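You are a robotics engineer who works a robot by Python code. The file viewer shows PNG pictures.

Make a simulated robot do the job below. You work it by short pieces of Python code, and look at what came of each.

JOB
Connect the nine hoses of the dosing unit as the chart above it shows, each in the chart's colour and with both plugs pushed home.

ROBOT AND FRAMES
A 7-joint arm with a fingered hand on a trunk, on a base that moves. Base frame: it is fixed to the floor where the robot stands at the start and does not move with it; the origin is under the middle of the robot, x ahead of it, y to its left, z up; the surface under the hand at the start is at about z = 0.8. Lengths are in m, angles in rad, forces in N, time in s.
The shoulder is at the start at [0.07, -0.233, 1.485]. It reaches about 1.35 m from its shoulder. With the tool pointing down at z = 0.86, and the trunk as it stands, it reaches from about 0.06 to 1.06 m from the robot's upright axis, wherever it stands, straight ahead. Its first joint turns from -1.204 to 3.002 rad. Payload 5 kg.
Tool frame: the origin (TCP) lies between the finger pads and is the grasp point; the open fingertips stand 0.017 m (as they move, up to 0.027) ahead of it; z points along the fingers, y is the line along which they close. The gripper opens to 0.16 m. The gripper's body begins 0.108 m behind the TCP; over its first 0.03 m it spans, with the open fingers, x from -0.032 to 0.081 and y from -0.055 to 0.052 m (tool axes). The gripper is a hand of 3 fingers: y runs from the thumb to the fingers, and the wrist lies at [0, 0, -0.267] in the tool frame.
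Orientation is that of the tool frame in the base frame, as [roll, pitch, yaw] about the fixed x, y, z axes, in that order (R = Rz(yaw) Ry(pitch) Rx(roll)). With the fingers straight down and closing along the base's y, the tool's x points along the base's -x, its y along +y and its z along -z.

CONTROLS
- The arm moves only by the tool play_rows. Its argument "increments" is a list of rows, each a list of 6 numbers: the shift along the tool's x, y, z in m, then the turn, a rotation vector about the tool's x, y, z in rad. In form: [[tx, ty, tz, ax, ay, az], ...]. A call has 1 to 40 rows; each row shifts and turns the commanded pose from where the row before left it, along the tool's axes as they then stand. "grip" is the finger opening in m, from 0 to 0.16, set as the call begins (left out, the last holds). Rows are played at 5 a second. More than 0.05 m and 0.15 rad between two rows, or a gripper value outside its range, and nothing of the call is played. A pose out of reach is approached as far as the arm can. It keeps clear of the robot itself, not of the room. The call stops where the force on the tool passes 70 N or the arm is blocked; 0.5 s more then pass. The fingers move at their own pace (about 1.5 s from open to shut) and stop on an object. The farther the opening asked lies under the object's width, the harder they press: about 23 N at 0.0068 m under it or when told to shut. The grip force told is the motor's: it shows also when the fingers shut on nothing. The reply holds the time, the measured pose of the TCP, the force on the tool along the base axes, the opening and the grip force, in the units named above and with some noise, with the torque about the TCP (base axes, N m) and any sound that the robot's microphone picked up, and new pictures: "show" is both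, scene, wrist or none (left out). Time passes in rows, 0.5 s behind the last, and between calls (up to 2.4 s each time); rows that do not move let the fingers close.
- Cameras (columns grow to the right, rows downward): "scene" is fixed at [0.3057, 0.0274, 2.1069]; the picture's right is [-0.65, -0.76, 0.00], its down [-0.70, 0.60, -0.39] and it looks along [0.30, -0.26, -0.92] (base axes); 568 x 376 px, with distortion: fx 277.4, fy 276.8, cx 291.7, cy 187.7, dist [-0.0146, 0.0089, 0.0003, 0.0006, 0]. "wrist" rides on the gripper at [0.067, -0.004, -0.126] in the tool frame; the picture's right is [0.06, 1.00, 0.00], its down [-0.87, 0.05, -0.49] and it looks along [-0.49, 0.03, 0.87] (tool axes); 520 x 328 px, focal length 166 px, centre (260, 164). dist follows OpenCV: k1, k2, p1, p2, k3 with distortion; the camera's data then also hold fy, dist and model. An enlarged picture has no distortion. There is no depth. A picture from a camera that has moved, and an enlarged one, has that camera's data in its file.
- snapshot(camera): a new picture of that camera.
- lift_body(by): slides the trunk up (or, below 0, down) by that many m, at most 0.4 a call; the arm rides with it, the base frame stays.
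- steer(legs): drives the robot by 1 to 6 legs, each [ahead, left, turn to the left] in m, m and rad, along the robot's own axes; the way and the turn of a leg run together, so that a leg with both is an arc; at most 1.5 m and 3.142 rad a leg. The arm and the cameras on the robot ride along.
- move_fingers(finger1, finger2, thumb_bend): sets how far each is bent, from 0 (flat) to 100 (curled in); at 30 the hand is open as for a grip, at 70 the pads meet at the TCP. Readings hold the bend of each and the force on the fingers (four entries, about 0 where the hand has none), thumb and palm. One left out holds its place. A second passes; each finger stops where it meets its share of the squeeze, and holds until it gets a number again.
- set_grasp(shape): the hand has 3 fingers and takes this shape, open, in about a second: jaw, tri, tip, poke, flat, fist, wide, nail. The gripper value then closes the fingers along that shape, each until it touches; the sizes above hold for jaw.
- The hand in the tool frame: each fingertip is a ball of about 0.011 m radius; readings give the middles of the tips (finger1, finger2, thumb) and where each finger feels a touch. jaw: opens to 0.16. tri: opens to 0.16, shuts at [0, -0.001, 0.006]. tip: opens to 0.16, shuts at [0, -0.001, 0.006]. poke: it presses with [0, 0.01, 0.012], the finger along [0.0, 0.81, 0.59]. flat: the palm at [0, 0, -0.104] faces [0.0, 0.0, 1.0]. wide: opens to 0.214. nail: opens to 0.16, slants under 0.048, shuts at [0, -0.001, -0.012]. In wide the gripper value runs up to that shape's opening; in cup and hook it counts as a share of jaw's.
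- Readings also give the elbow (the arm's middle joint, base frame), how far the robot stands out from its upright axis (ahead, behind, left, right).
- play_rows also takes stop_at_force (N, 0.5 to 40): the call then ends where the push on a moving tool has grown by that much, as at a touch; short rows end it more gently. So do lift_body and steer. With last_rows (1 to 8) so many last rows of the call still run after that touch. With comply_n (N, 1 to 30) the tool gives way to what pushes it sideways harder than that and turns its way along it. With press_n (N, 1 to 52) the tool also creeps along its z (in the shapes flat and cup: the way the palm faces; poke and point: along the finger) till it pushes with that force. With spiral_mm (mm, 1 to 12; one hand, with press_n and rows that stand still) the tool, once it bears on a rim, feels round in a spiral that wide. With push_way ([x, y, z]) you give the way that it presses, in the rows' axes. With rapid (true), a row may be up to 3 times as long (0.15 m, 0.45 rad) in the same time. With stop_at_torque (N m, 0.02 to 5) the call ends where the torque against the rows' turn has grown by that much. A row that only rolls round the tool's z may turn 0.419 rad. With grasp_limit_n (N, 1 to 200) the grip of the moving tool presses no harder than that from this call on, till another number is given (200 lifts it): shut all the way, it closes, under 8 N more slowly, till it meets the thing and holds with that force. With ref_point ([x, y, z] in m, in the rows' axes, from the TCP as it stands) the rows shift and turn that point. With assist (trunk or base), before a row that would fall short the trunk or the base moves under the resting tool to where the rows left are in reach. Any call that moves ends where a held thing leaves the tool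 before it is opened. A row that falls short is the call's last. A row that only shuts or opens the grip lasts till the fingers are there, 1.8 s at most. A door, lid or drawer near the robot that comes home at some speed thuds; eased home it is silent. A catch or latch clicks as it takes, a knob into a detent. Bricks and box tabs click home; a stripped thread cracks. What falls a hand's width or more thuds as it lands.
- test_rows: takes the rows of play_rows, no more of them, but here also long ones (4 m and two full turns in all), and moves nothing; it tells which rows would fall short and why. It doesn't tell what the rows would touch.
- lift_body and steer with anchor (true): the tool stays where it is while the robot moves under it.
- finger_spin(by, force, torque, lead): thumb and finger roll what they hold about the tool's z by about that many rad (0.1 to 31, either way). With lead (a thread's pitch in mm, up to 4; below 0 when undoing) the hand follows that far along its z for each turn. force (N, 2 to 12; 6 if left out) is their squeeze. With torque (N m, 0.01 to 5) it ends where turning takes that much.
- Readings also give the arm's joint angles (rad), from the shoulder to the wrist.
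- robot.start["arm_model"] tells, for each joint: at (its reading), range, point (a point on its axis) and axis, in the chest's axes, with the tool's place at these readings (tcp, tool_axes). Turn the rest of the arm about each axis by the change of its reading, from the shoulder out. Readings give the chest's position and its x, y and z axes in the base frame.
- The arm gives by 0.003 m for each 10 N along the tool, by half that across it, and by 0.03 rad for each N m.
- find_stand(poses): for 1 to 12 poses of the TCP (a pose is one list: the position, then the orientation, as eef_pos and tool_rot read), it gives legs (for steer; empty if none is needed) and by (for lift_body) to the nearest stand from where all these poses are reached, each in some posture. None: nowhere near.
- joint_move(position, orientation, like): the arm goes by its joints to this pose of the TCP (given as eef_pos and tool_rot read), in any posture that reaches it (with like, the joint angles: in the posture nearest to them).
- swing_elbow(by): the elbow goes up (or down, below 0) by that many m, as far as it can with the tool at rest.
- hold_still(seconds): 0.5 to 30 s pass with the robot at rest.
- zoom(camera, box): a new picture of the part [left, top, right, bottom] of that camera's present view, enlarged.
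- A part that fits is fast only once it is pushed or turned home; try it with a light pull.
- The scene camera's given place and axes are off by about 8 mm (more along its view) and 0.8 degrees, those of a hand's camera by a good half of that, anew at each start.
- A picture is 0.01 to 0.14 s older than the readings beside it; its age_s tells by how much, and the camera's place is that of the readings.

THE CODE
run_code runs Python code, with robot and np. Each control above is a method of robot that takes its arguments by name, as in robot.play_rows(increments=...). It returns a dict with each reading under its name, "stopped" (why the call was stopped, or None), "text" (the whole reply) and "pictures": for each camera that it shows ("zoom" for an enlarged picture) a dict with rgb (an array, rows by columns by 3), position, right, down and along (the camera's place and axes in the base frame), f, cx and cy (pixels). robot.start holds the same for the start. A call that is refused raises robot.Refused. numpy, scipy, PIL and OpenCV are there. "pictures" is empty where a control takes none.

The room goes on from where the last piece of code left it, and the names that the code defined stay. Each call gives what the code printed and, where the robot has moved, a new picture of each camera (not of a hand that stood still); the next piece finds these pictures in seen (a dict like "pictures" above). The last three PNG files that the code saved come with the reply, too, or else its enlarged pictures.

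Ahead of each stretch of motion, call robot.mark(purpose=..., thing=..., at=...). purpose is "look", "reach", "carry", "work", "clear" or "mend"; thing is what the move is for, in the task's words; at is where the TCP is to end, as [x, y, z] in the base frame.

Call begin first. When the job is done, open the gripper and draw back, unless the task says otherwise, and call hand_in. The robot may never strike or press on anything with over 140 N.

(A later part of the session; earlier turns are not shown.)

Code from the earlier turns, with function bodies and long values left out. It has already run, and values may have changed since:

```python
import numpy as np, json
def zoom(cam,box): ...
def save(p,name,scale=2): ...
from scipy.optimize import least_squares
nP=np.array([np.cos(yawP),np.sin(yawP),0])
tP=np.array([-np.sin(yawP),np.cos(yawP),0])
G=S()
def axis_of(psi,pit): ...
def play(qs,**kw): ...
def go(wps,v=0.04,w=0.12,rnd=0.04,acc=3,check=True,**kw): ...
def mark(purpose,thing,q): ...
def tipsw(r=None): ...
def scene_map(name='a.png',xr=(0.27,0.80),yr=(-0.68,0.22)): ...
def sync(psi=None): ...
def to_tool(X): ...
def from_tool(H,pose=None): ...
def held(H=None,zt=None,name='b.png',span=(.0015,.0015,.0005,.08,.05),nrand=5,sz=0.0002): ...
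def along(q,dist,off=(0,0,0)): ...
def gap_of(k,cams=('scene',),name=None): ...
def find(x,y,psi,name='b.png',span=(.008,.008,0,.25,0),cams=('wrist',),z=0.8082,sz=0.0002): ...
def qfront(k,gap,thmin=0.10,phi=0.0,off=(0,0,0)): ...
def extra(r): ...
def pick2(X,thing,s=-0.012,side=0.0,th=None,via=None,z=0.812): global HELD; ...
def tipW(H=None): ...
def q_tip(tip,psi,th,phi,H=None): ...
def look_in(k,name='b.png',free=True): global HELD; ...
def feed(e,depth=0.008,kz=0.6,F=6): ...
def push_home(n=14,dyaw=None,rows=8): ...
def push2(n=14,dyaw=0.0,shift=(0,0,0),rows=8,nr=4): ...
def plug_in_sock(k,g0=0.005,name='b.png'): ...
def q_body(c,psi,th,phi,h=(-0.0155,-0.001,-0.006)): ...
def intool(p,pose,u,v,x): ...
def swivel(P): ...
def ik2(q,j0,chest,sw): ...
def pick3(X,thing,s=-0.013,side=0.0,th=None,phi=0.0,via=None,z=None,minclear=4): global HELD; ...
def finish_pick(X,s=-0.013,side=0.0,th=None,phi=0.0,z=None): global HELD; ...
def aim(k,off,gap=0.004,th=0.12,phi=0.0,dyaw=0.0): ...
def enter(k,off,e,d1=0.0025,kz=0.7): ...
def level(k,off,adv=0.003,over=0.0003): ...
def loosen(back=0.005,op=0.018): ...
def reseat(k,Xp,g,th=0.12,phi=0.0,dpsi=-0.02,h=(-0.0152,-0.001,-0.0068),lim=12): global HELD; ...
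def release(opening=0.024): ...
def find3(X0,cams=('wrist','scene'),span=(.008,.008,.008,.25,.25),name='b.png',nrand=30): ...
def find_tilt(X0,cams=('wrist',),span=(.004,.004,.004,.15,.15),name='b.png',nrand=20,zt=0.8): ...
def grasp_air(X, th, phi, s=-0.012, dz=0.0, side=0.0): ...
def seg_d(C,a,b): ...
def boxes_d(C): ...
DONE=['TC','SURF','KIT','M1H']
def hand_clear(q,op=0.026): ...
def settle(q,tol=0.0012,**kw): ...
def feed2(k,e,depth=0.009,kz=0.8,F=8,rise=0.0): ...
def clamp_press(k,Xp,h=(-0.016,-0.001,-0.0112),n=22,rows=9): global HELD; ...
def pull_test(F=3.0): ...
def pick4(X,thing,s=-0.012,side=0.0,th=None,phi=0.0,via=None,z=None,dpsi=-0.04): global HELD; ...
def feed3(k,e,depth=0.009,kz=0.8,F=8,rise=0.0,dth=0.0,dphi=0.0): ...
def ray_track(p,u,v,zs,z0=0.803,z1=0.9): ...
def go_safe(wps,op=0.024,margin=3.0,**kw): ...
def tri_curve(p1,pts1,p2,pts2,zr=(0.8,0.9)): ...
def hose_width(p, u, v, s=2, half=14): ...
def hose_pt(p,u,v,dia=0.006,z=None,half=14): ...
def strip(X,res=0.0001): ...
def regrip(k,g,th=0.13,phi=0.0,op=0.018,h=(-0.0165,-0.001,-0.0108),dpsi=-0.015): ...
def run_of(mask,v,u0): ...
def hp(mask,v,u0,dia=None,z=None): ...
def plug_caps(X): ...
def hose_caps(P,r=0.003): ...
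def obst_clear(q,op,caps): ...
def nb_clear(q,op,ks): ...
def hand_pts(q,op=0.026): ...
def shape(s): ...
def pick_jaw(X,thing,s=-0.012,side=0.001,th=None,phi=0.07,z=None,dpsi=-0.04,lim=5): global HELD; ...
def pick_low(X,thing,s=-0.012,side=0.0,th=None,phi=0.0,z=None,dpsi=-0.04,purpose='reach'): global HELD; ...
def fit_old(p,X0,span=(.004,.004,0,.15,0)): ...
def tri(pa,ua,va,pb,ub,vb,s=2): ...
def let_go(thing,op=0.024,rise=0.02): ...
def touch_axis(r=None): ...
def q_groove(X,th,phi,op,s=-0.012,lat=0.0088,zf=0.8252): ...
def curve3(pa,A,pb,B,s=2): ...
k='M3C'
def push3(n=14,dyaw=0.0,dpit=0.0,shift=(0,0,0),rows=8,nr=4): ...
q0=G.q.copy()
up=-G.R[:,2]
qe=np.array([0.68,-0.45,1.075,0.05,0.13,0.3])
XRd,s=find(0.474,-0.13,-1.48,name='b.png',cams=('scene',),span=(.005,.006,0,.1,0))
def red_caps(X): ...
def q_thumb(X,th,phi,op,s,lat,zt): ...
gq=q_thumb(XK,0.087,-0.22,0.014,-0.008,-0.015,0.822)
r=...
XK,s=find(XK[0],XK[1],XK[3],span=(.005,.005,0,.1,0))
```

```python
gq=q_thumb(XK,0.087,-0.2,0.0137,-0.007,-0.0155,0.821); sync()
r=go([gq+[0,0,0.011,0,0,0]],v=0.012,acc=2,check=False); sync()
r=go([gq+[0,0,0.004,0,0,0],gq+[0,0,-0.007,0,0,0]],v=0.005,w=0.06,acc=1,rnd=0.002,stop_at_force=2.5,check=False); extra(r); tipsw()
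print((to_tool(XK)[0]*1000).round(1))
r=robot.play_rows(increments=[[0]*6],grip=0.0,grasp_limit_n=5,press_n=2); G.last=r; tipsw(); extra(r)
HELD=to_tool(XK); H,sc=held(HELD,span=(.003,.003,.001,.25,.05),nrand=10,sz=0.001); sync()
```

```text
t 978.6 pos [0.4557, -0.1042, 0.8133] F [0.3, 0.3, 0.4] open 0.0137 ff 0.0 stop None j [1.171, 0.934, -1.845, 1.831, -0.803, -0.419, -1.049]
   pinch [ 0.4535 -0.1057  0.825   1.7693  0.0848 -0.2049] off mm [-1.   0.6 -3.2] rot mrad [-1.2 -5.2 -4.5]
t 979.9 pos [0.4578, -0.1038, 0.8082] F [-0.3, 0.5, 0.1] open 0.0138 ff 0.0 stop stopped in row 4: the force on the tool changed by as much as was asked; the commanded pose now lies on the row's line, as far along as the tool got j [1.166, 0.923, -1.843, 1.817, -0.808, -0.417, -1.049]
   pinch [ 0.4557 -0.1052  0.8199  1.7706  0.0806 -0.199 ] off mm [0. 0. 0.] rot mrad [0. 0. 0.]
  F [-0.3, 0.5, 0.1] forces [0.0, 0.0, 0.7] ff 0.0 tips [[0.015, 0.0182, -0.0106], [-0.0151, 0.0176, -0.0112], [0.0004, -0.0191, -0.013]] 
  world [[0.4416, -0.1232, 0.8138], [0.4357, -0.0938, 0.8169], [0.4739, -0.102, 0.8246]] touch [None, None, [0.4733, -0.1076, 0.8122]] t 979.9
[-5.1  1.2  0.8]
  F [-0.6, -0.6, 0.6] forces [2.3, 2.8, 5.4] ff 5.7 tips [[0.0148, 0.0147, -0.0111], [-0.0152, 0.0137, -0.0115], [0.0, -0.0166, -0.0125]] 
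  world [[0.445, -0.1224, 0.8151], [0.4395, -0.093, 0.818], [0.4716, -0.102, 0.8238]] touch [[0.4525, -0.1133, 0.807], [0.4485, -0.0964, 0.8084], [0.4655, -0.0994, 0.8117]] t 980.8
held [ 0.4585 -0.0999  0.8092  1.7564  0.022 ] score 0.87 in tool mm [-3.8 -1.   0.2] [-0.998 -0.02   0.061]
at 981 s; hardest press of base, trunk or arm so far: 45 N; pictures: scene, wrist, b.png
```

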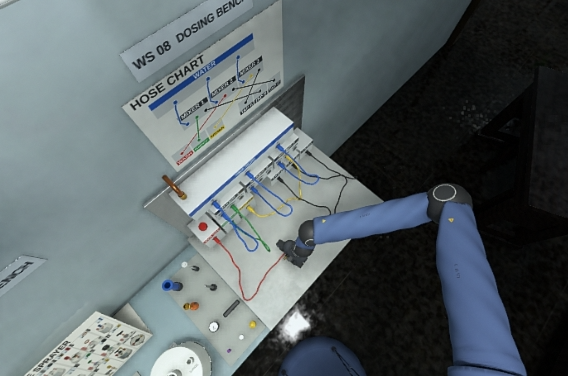

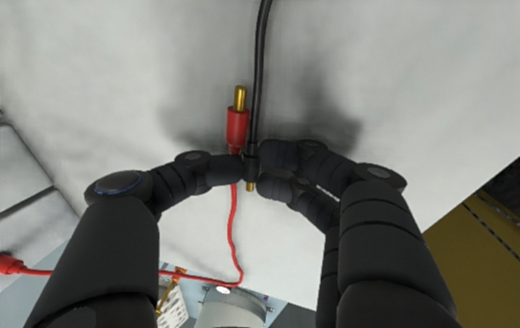

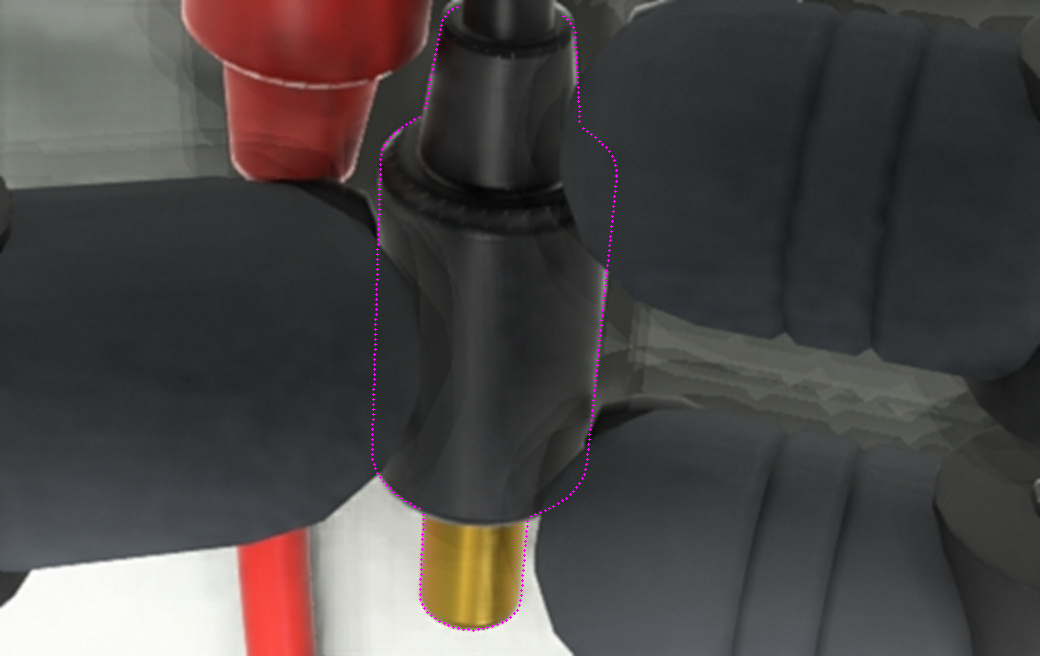

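```python
HELD=H; sync(); q0=G.q.copy()
qe=np.array([0.398,-0.125,0.8205,1.84,0.1,-0.03]); mark('carry','black hose plug (TAP A hose)',qe)
r=go([q0+[-0.003,0,0.006,0,0,0],[0.42,-0.117,0.825,1.81,0.09,-0.1],qe],v=0.012,w=0.06,rnd=0.01,acc=2,check=False); extra(r); tipsw()
H,sc=held(HELD,span=(.003,.003,.001,.25,.1),nrand=10,sz=0.001,name=None); X=from_tool(H); sync(); q1=G.q+[0,0,0.8085-X[2],0,0,0]
assert sc>0.55 and X[2]<0.815
r=play(np.array([q1,q1,q1]),grip=0.022,grasp_limit_n=200); extra(r)
X,s=find(X[0],X[1],X[3],span=(.004,.004,0,.15,0),name='c.png'); X[4]=0
if s>0.6:
    H,sc=pick_low(X,'black hose plug (TAP A hose)',s=-0.012,th=0.11,phi=0.0)
```

```text
t 982.6 pos [0.3969, -0.1243, 0.8078] F [0.8, 1.9, 1.3] open 0.0071 ff 4.9 stop None j [1.18, 0.942, -1.854, 1.829, -0.946, -0.291, -1.061]
   pinch [ 0.3969 -0.1257  0.8197  1.8441  0.1131 -0.0304] off mm [-1.1 -0.6 -0.8] rot mrad [12.7  3.1  4.5]
  F [0.8, 1.9, 1.3] forces [2.5, 2.9, 6.2] ff 4.9 tips [[0.0149, 0.0137, -0.0117], [-0.0152, 0.0137, -0.0115], [0.0004, -0.0158, -0.0135]] 
  world [[0.3878, -0.1436, 0.8173], [0.3796, -0.1148, 0.8205], [0.4122, -0.122, 0.8216]] touch [[0.3932, -0.1342, 0.8086], [0.3872, -0.1179, 0.8099], [0.4046, -0.1196, 0.8089]] t 982.6
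held [ 0.3982 -0.1191  0.8082  1.8324  0.013 ] score 0.85 in tool mm [-4.3 -1.1  0.2] [-0.995 -0.013  0.097]
t 984.2 pos [0.3968, -0.1236, 0.8075] F [-1.3, 0.6, 1.1] open 0.0203 ff 0.1 stop None j [1.18, 0.942, -1.854, 1.827, -0.948, -0.291, -1.061]
   pinch [ 0.3968 -0.125   0.8194  1.8444  0.111  -0.0284] off mm [-1.5 -0.1 -0.7] rot mrad [ 0.8  2.7 -0.4]
plug [ 0.3965 -0.1187  0.8083  1.9476  0.0443] score 0.90
t 985.5 pos [0.3988, -0.1277, 0.8009] F [-1.0, -0.8, 0.9] open 0.0209 ff 0.0 stop stopped in row 4: the force on the tool changed by as much as was asked; the commanded pose now lies on the row's line, as far along as the tool got j [1.185, 0.92, -1.862, 1.792, -0.976, -0.265, -1.114]
   pinch [ 0.3992 -0.1289  0.8128  1.9025  0.104  -0.0006] off mm [0. 0. 0.] rot mrad [0. 0. 0.]
before closing [-11.8   1.8  -6.1]
  F [-0.2, 0.5, 0.3] forces [1.4, 2.3, 3.8] ff 5.5 tips [[0.0143, 0.0141, -0.0119], [-0.0159, 0.0153, -0.011], [0.0002, -0.0176, -0.0138]] 
  world [[0.3901, -0.1469, 0.8109], [0.3791, -0.1188, 0.8132], [0.4155, -0.1235, 0.8144]] touch [[0.3981, -0.1441, 0.8079], [0.3875, -0.1182, 0.8096], [0.4059, -0.1258, 0.8115]] t 987.0
held [ 0.3995 -0.1197  0.8079  1.8473  0.0107] score 0.77 in tool mm [-9.7 -1.1 -6.3] [-0.994 -0.056  0.092]
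at 987 s; hardest press of base, trunk or arm so far: 45 N; pictures: scene, wrist, c.png, b.png
```

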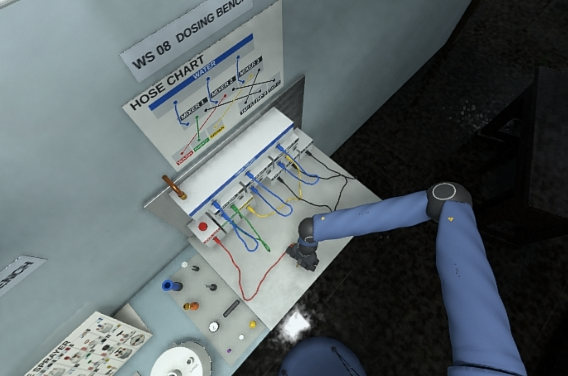

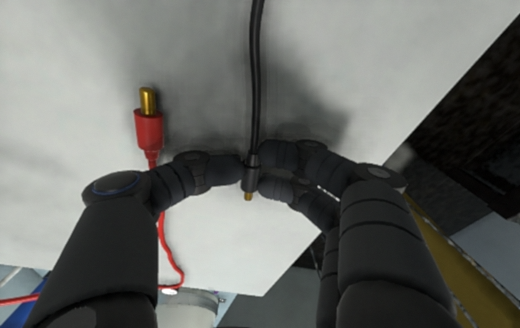

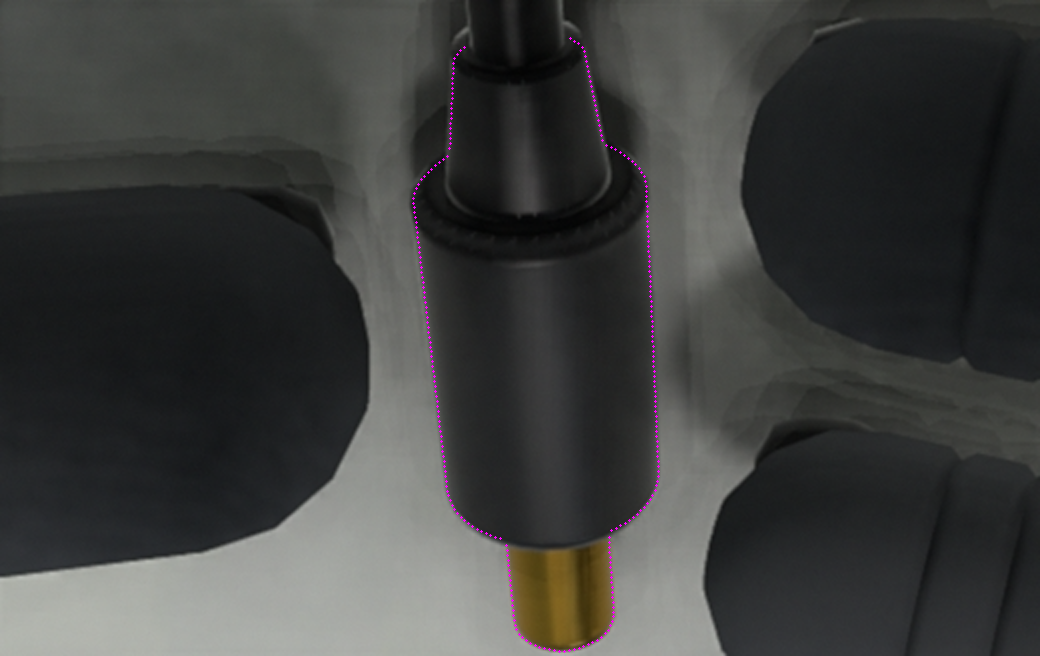

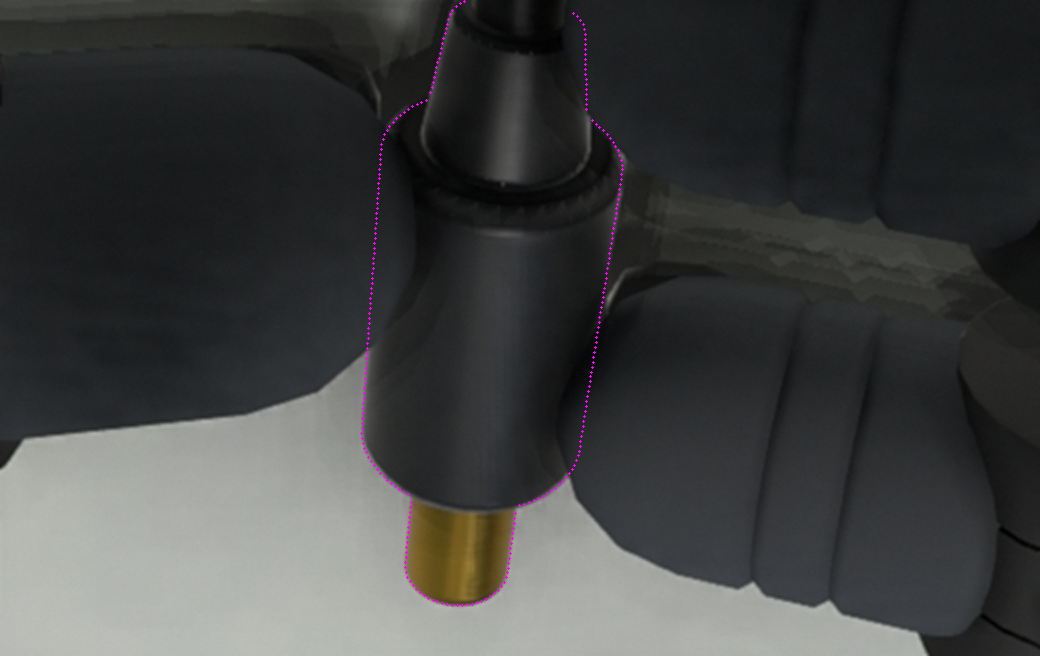

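```python
k='M3O'; sync(); q0=G.q.copy(); mark('carry','black hose plug (TAP A hose)',qfront(k,0.018,0.125,0.32))
r=play(np.array([q0+[0,0,z,0,0,0] for z in (0.001,0.004,0.008,0.012)]),grip=0.0,grasp_limit_n=13); tipsw()
H,sc=held(HELD,span=(.003,.003,.002,.2,.1),nrand=8,sz=0.001,name=None); HELD=H; sync(); qf=qfront(k,0.018,0.125,0.32); print(qf.round(3))
r=go_safe([[0.405,-0.17,0.90,1.65,0.11,0],[0.42,-0.33,1.0,0.9,0.11,0.03],[0.48,-0.47,1.02,0.35,0.12,0.17],[0.62,-0.485,1.02,0.17,0.125,0.32],[0.695,-0.455,1.025,qf[3],0.125,0.32],qf],op=0.008,v=0.026,w=0.11,rnd=0.06,acc=3); tipsw()
OFF,e,inl=look_in(k,free=True)
z1=zoom('scene',[270,130,370,230]); save(z1,'a.png',2)
```

```text
t 988.3 pos [0.4, -0.1277, 0.8108] F [-0.7, 0.3, 0.1] open 0.0075 ff 13.1 stop None j [1.196, 0.929, -1.855, 1.81, -0.99, -0.264, -1.105]
   pinch [ 0.4004 -0.1289  0.8227  1.9023  0.104  -0.0026] off mm [-1.4  1.  -1.9] rot mrad [ 1.4 -1.5 -1. ]
  F [-0.7, 0.3, 0.1] forces [3.8, 5.7, 10.5] ff 13.1 tips [[0.0148, 0.0134, -0.0118], [-0.0148, 0.0138, -0.0123], [0.0004, -0.0162, -0.015]] 
  world [[0.3925, -0.1471, 0.821], [0.3825, -0.1195, 0.8245], [0.4159, -0.1243, 0.8257]] touch [[0.3991, -0.1434, 0.8194], [0.3909, -0.1175, 0.82], [0.4076, -0.127, 0.8207]] t 988.3
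held [ 0.3981 -0.1185  0.8198  1.8337  0.0219] score 0.88 in tool mm [-10.5  -1.2  -5.6] [-0.994 -0.07   0.083]
[ 0.707 -0.411  1.032  0.175  0.126  0.32 ]
least room plug M3C 16.0 at row 27 of 28
t 994.3 pos [0.7069, -0.4056, 1.0194] F [0.3, 0.5, -0.7] open 0.0069 ff 12.7 stop None j [1.398, 0.833, -1.623, 0.801, -1.293, 0.374, -0.178]
   pinch [ 0.7061 -0.4095  1.0307  0.1801  0.1254  0.3192] off mm [-0.7  1.3 -1.3] rot mrad [-0.9  0.5  5.6]
  F [0.3, 0.5, -0.7] forces [2.8, 6.6, 10.0] ff 12.7 tips [[0.0153, 0.0119, -0.0132], [-0.0148, 0.0138, -0.0123], [0.0004, -0.0162, -0.015]] 
  world [[0.6889, -0.401, 1.0338], [0.7183, -0.3947, 1.0371], [0.7083, -0.4257, 1.0284]] touch [[0.6931, -0.4073, 1.0274], [0.7168, -0.4001, 1.0285], [0.7104, -0.4154, 1.0238]] t 994.3
held [ 0.7165 -0.4086  1.0265  0.1008  0.0777] score 0.92 in tool mm [-9.5 -1.1 -5.2] [-0.998 -0.053  0.026]
tip rel socket mm: in -19.3 left 0.1 up 1.3 | yaw 0.006 pitch 0.078
socket seen: left -0.2 up 0.5  r 12.1 inl 1.00
  tip rel SEEN socket: in -19.3 left 0.2 up 0.8
at 994 s; hardest press of base, trunk or arm so far: 45 N; pictures: scene, wrist, b.png, a.png
```

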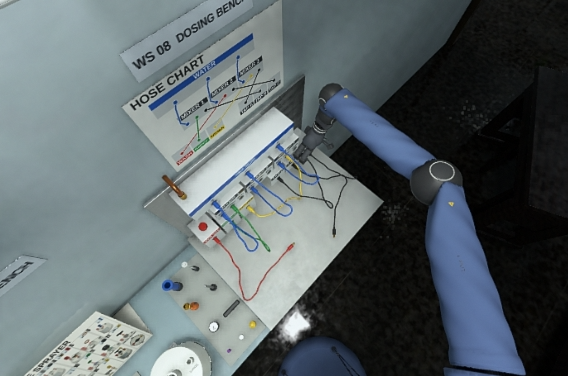

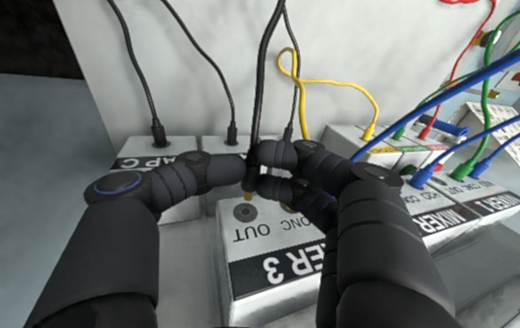

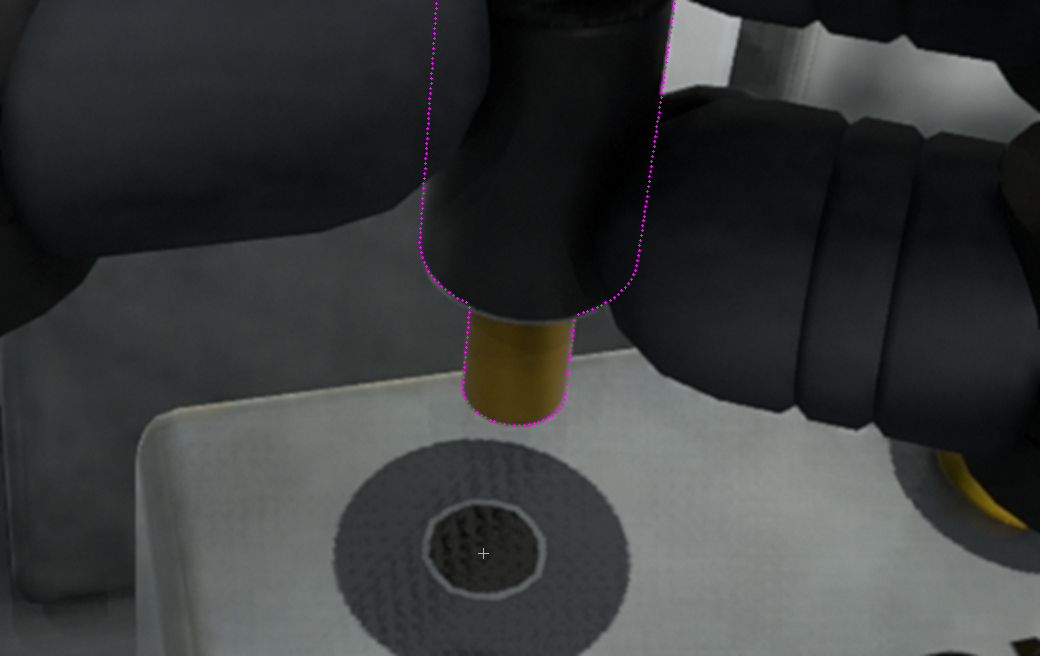

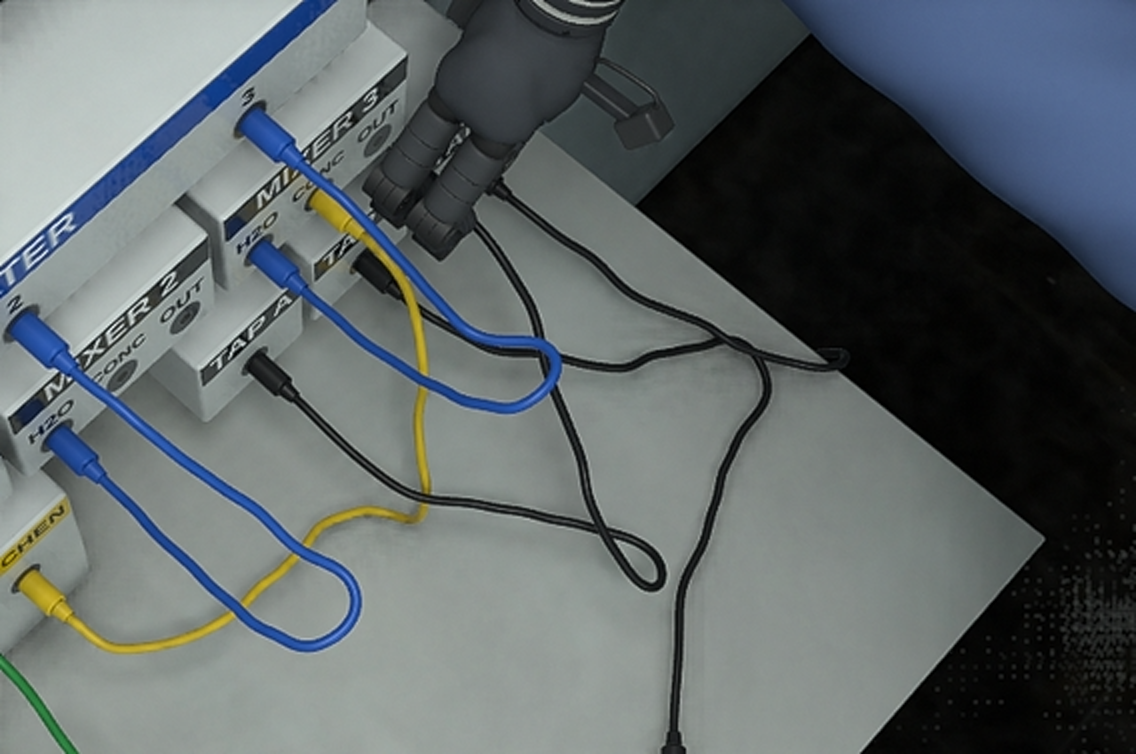

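```python
mark('work','black hose plug into MIXER 3 OUT',along(G.q,0.03))
OFF,e,inl=aim(k,OFF+[0,0,0.0005],0.006,0.115,0.32,dyaw=-0.015)
```

```text
aim [ 0.7197 -0.4093  1.0323  0.1587  0.115   0.32  ] plug pitch 0.068 {'j5': np.float64(89.2), 'fore': np.float64(106.8), 'l56': np.float64(55.5), 'j6': np.float64(49.1), 'l7': np.float64(13.9)}
t 995.3 pos [0.7214, -0.4052, 1.0196] F [0.3, 1.2, -0.1] open 0.0069 ff 13.3 stop None j [1.421, 0.789, -1.689, 0.735, -1.278, 0.426, -0.168]
   pinch [ 0.7206 -0.4091  1.0309  0.1568  0.118   0.3195] off mm [ 1.   0.2 -1.4] rot mrad [-0.  -2.9 -2.9]
held [ 0.7284 -0.4052  1.028   0.0571  0.136 ] score 0.89 in tool mm [-9.9 -1.3 -5. ] [-0.998 -0.052 -0.044]
tip rel socket mm: in -7.4 left 1.2 up 4.3 | yaw -0.038 pitch 0.136
socket seen: left 1.1 up 0.7  r 12.2 inl 0.90
  tip rel SEEN socket: in -7.4 left 0.1 up 3.6
at 997 s; hardest press of base, trunk or arm so far: 45 N; pictures: scene, wrist, b.png
```

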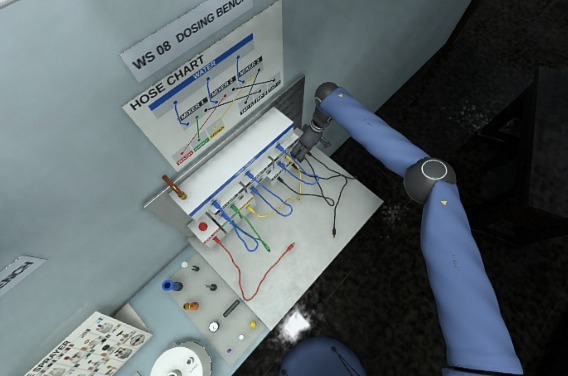

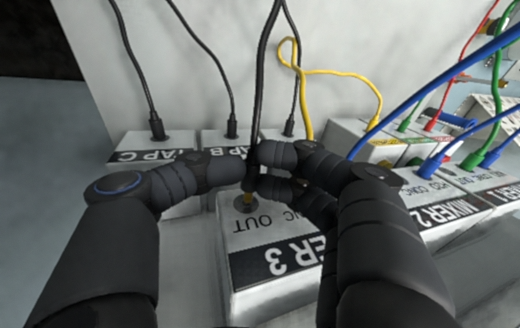

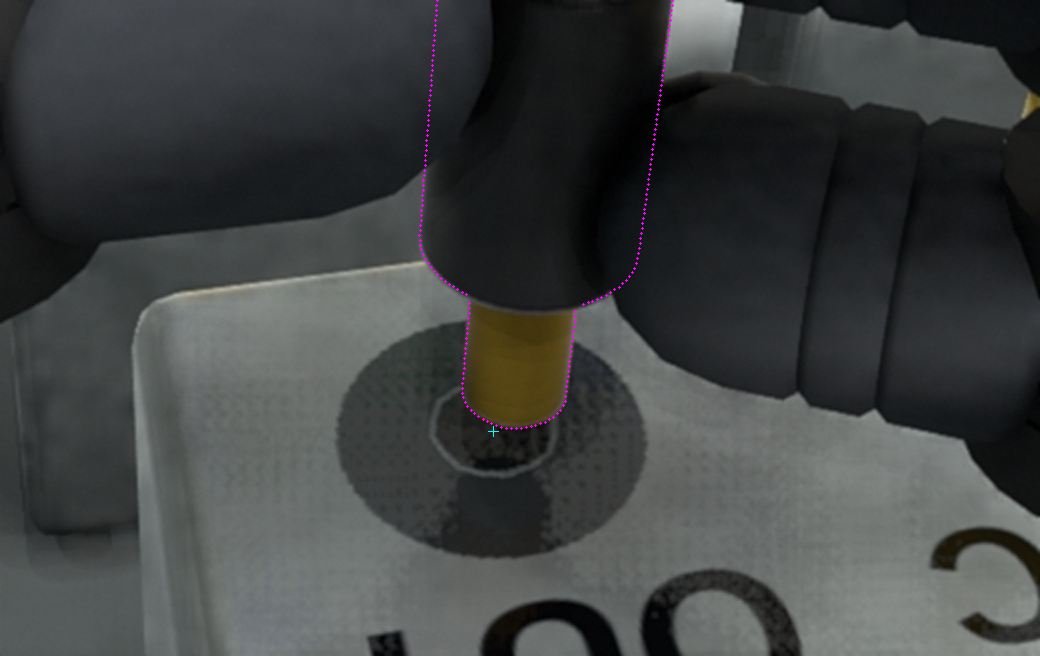

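```python
OFF,e,inl=aim(k,OFF+[0,0,0.0003],0.005,0.06,0.32,dyaw=-0.01)
```

```text
aim [ 0.7206 -0.4083  1.0325  0.1672  0.06    0.32  ] plug pitch 0.082 {'j5': np.float64(69.0), 'fore': np.float64(89.2), 'l56': np.float64(44.8), 'j6': np.float64(44.4), 'l7': np.float64(6.6)}
t 998.1 pos [0.7212, -0.4044, 1.0186] F [-0.5, -0.4, -0.4] open 0.0069 ff 13.4 stop None j [1.466, 0.716, -1.85, 0.63, -1.299, 0.552, -0.201]
   pinch [ 0.7211 -0.4082  1.03    0.1602  0.059   0.3201] off mm [ 0.6  0.1 -2.6] rot mrad [-0.1  0.9 -6.7]
held [ 0.7327 -0.4075  1.0244  0.082   0.0752] score 0.84 in tool mm [-10.2  -1.3  -4.8] [-0.998 -0.051 -0.037]
tip rel socket mm: in -3.1 left -0.9 up -0.9 | yaw -0.013 pitch 0.075
socket seen: left -0.8 up 2.1  r 12.0 inl 0.89
  tip rel SEEN socket: in -3.1 left -0.1 up -3.0
at 998 s; hardest press of base, trunk or arm so far: 45 N; pictures: scene, wrist, b.png
```

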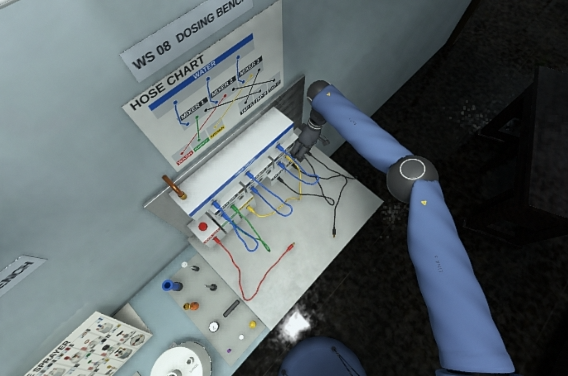

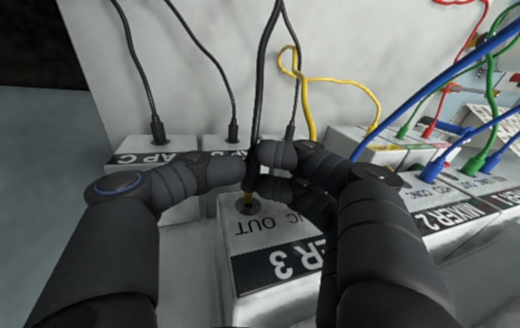

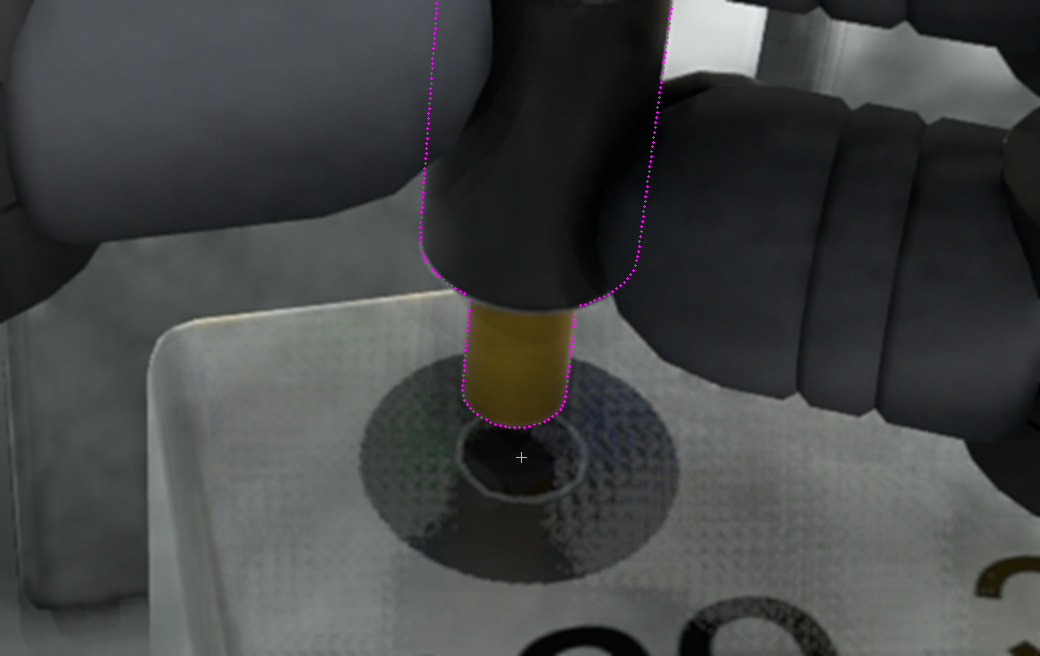

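```python
E=[]
for i in range(4):
    OFF,e,inl=look_in(k,free=False); E.append(e)
e=np.mean(E,0); print((e@nP*1000).round(1),(e@tP*1000).round(1),(e[2]*1000).round(1))
```

```text
held [ 0.7328 -0.4075  1.0244  0.084   0.0707] score 0.83 in tool mm [-10.3  -1.3  -4.7] [-0.998 -0.051 -0.032]
tip rel socket mm: in -3.0 left -0.9 up -1.0 | yaw -0.011 pitch 0.071
socket seen: left -0.8 up 2.1  r 12.0 inl 0.89
  tip rel SEEN socket: in -3.0 left -0.1 up -3.1
held [ 0.7327 -0.4075  1.0244  0.0823  0.074 ] score 0.86 in tool mm [-10.3  -1.3  -4.7] [-0.998 -0.051 -0.036]
tip rel socket mm: in -3.0 left -0.9 up -1.0 | yaw -0.013 pitch 0.074
socket seen: left -0.8 up 2.1  r 12.0 inl 0.89
  tip rel SEEN socket: in -3.0 left -0.1 up -3.1
held [ 0.7328 -0.4075  1.0244  0.0824  0.0733] score 0.83 in tool mm [-10.3  -1.3  -4.7] [-0.998 -0.051 -0.035]
tip rel socket mm: in -3.0 left -0.9 up -1.0 | yaw -0.013 pitch 0.073
socket seen: left -0.8 up 2.1  r 12.0 inl 0.89
  tip rel SEEN socket: in -3.0 left -0.1 up -3.1
held [ 0.7329 -0.4075  1.0243  0.0837  0.0707] score 0.83 in tool mm [-10.4  -1.3  -4.7] [-0.998 -0.051 -0.032]
tip rel socket mm: in -2.9 left -0.9 up -1.1 | yaw -0.012 pitch 0.071
socket seen: left -0.8 up 2.1  r 12.0 inl 0.89
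  tip rel SEEN socket: in -2.9 left -0.0 up -3.2
-3.0 -0.1 -3.1
at 998 s; hardest press of base, trunk or arm so far: 45 N; pictures: b.png
```

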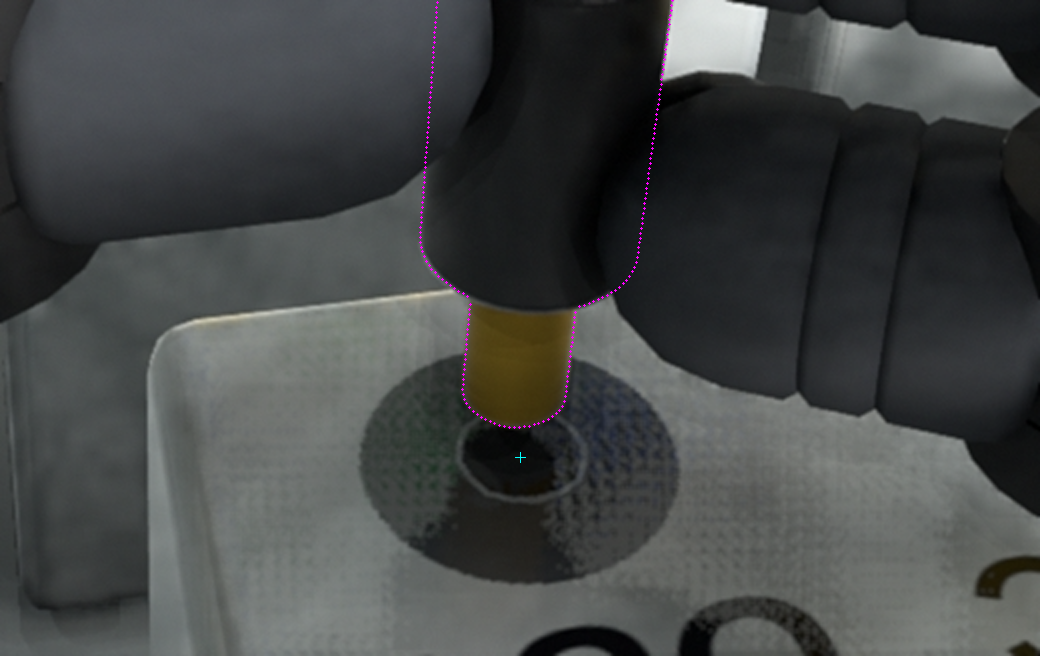

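```python
sync(); settle(G.q+[0,0,0.0022,0,0,0],tol=0.0005)
OFF,e,inl=look_in(k,free=False)
```

```text
settled, off [-1.9  0.5  0.4]
held [ 0.7309 -0.4069  1.027   0.0862  0.075 ] score 0.91 in tool mm [-10.3  -1.3  -4.7] [-0.998 -0.05  -0.036]
tip rel socket mm: in -4.8 left -0.0 up 1.6 | yaw -0.009 pitch 0.075
socket seen: left 0.4 up 0.5  r 12.1 inl 0.89
  tip rel SEEN socket: in -4.8 left -0.4 up 1.1
at 999 s; hardest press of base, trunk or arm so far: 45 N; pictures: scene, wrist, b.png
```

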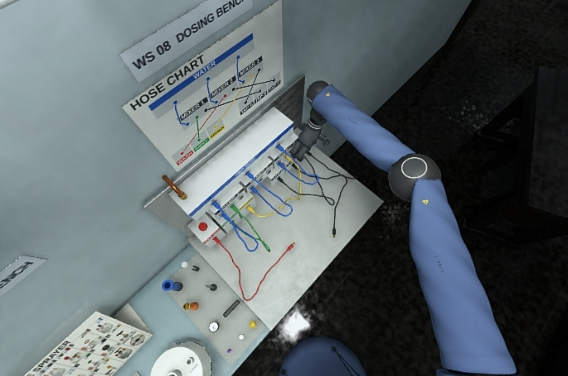

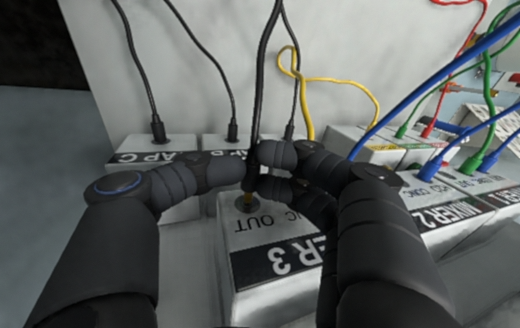

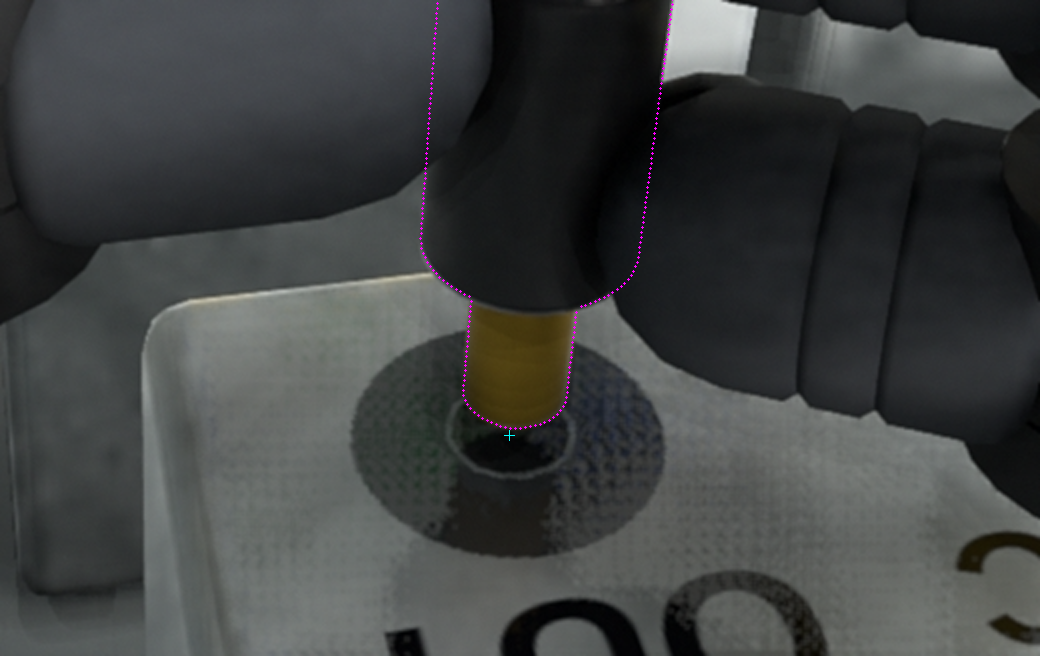

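```python
d=feed3(k,e,depth=0.008,kz=0.6,F=7,rise=0.002)
Xp,g=plug_in_sock(k,max(0.002,0.014-d)); touch_axis()
```

```text
t 1001.2 pos [0.7343, -0.4037, 1.0209] F [-2.6, -2.1, -1.4] open 0.0068 ff 12.5 stop stopped in row 7: the force on the tool changed by as much as was asked; the commanded pose now lies on the row's line, as far along as the tool got j [1.499, 0.667, -2.004, 0.586, -1.234, 0.679, -0.161]
   pinch [ 0.7342 -0.4075  1.0323  0.1599  0.058   0.3211] off mm [0. 0. 0.] rot mrad [0. 0. 0.]
  F [-2.6, -2.1, -1.4] forces [4.9, 6.1, 12.2] ff 12.5 tips [[0.0153, 0.0119, -0.0132], [-0.0148, 0.0138, -0.0123], [-0.0001, -0.0158, -0.0128]] 
  world [[0.7173, -0.3989, 1.0363], [0.7468, -0.3926, 1.0377], [0.7367, -0.4226, 1.028]] touch [[0.7227, -0.4032, 1.0265], [0.7454, -0.3981, 1.0288], [0.7396, -0.4127, 1.0243]] t 1001.2
fed: tip in 9.0 left 0.5 up 0.4
M3O gap 5.8 mm yaw -0.010 pitch 0.043 score 0.91 in tool [-9.5 -1.4 -5.1] [-0.998 -0.059 -0.005]
touch (in,up) mm [(-39.4, -0.1), (-16.3, 2.3), (-23.4, -2.2)]
at 1001 s; hardest press of base, trunk or arm so far: 45 N; pictures: scene, wrist, b.png
```

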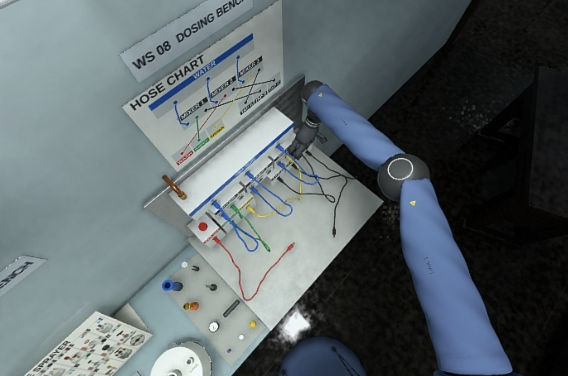

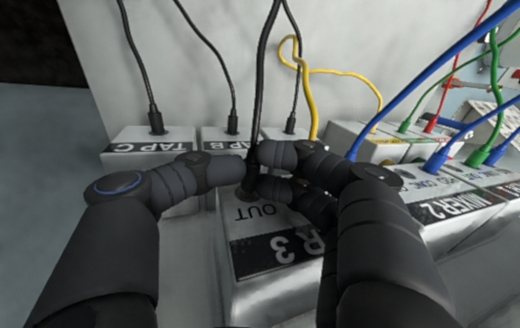

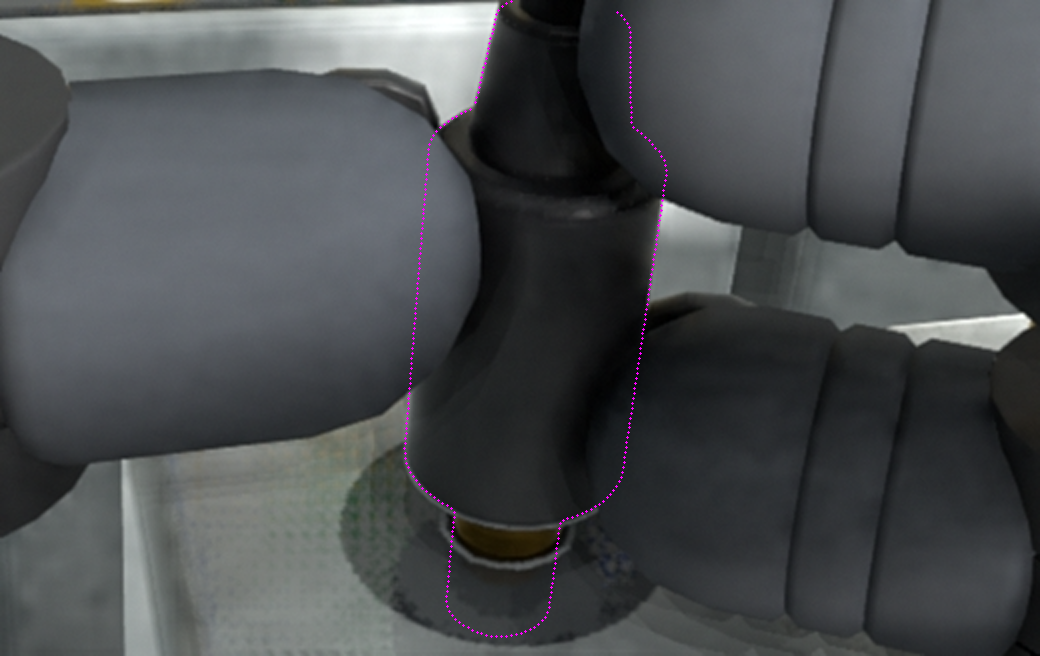

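```python
Xp,g=regrip(k,g,th=0.115,phi=0.34,dpsi=-0.07,h=(-0.0165,-0.001,-0.0098))
assert g<0.009
snap,g=clamp_press(k,Xp,h=(-0.016,-0.001,-0.0102)); print(snap,g); touch_axis()
```

```text
regrip [ 0.7271 -0.4055  1.0279  0.0252  0.115   0.34  ] room at home {'l7': 21.2, 'unit': 0.5, 'plug M3C': 7.4}
t 1003.8 pos [0.7276, -0.4002, 1.0164] F [0.2, 0.5, 0.1] open 0.0182 ff 0.1 stop None j [1.461, 0.815, -1.812, 0.82, -1.15, 0.487, 0.061]
   pinch [ 0.7264 -0.4042  1.0277  0.0324  0.1113  0.3376] off mm [ 0.1  1.3 -0.3] rot mrad [-2.5  3.4  8.4]
M3O gap 6.5 mm yaw -0.035 pitch 0.106 score 0.96 in tool [-19.   -1.9  -7.7] [-0.998  0.061  0.021]
adjust [-3.1 -0.   1.5]
  F [-1.4, -1.5, -0.1] forces [2.0, 7.3, 14.1] ff 16.7 tips [[0.0147, 0.0087, -0.0119], [-0.0156, 0.0168, -0.0121], [0.0003, -0.0173, -0.0143]] 
  world [[0.7142, -0.3948, 1.028], [0.7441, -0.3874, 1.0341], [0.729, -0.4202, 1.0231]] touch [[0.7198, -0.3994, 1.0272], [0.7444, -0.3952, 1.0295], [0.7328, -0.4121, 1.0251]] t 1005.8
press went in 5.9 left -1.8 up -1.2 | stop: None [-14.99, -0.84, 1.06] [0.0, -0.34, 0.02] [ 0.734 -0.405  1.027  0.031  0.119  0.34 ]
   >> ['heard: snap']
  F [-23.2, -0.3, 2.7] forces [8.1, 14.1, 21.1] ff 20.2 tips [[0.0152, 0.0088, -0.0132], [-0.0156, 0.0168, -0.0121], [0.0003, -0.0173, -0.0143]] 
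  world [[0.7203, -0.3968, 1.0291], [0.7508, -0.3892, 1.0342], [0.7357, -0.4219, 1.0231]] touch [[0.7259, -0.4021, 1.0271], [0.7509, -0.3968, 1.0288], [0.7379, -0.4124, 1.0258]] t 1007.8
M3O gap 0.3 mm yaw -0.027 pitch 0.091 score 0.82 in tool [-14.8   0.1  -8.9] [-0.997  0.066  0.046]
True 0.00028347451871327213
touch (in,up) mm [(-37.7, 0.4), (-12.3, 2.1), (-26.7, -0.9)]
at 1008 s; hardest press of base, trunk or arm so far: 45 N; pictures: scene, wrist, b.png
```

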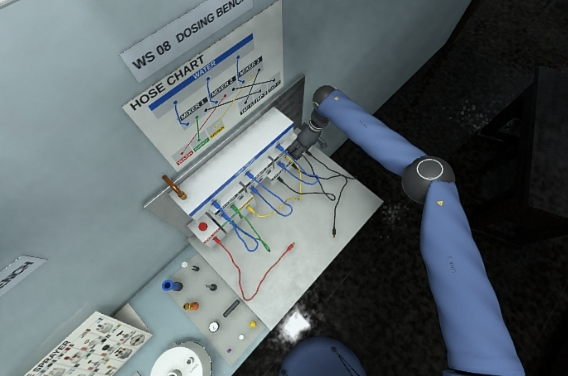

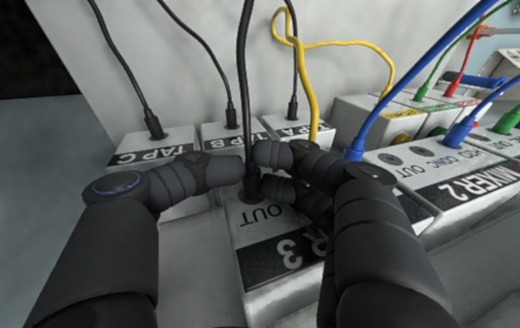

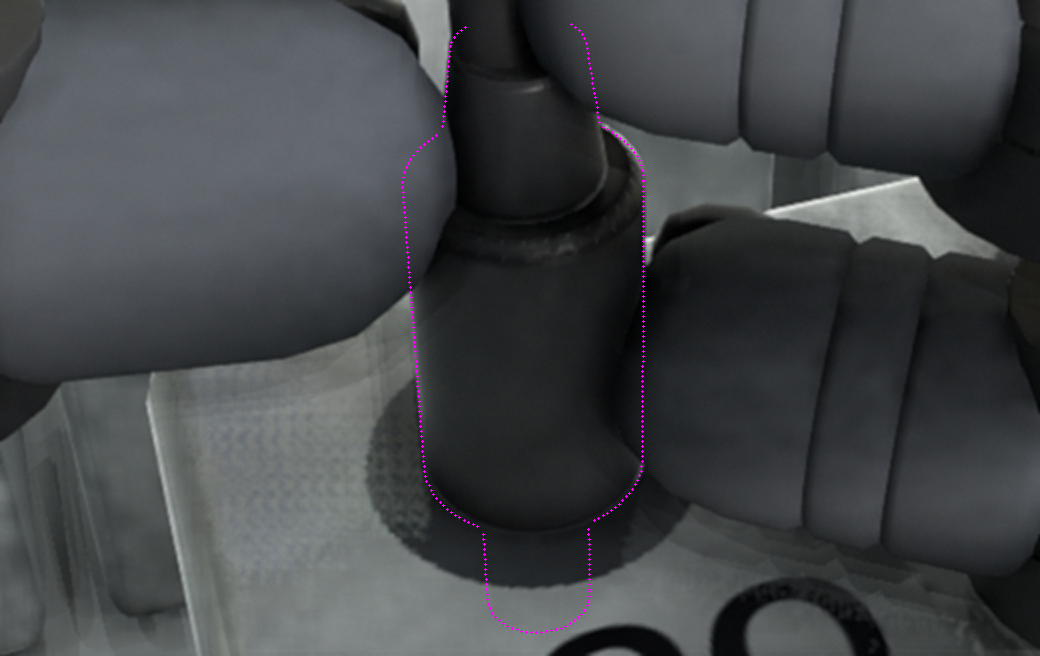

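```python
pull_test(6.0); Xp,g=plug_in_sock(k,0.0,name=None)
DONE.append(k); sync(); q0=G.q.copy(); up=-G.R[:,2]
qe=np.array([0.665,-0.515,1.02,0.08,0.15,0.15]); mark('clear','black hose plug in MIXER 3 OUT',qe); release(0.02)
r=go([along(q0,-0.004,up*0.012),along(q0,-0.012,up*0.034),[0.69,-0.485,1.06,0.06,0.13,0.28],qe],v=0.02,rnd=0.02,acc=2,check=False); extra(r)
w=robot.snapshot(camera='wrist')['pictures']['wrist']; save(w,'b.png',2)
g,im=gap_of('TC',cams=('wrist',),name='c.png'); g,im=gap_of('TB',cams=('wrist',))
z1=zoom('scene',[295,140,385,230]); save(z1,'a.png',2)
```

```text
pull: hand moved 0.4 mm, pull 5.0 N [ 5.23 -2.5  -1.16]
M3O gap 2.0 mm yaw -0.059 pitch 0.057 score 0.60 in tool [-13.5  -3.1  -8.4] [-0.998  0.026  0.063]
t 1014.3 pos [0.6662, -0.5114, 1.0045] F [0.6, 0.1, 0.2] open 0.0204 ff 0.0 stop None j [1.473, 0.984, -1.827, 0.983, -1.101, 0.29, -0.012]
   pinch [ 0.6645 -0.5133  1.0162  0.0797  0.1518  0.1519] off mm [-0.4  1.7 -3.8] rot mrad [ 2.  -1.6 -0.5]
TC gap 1.5 mm yaw 0.013 pitch 0.008 score 0.72
TB gap 0.0 mm yaw 0.000 pitch 0.000 score 0.00
at 1014 s; hardest press of base, trunk or arm so far: 45 N; pictures: scene, wrist, b.png, c.png, a.png
```

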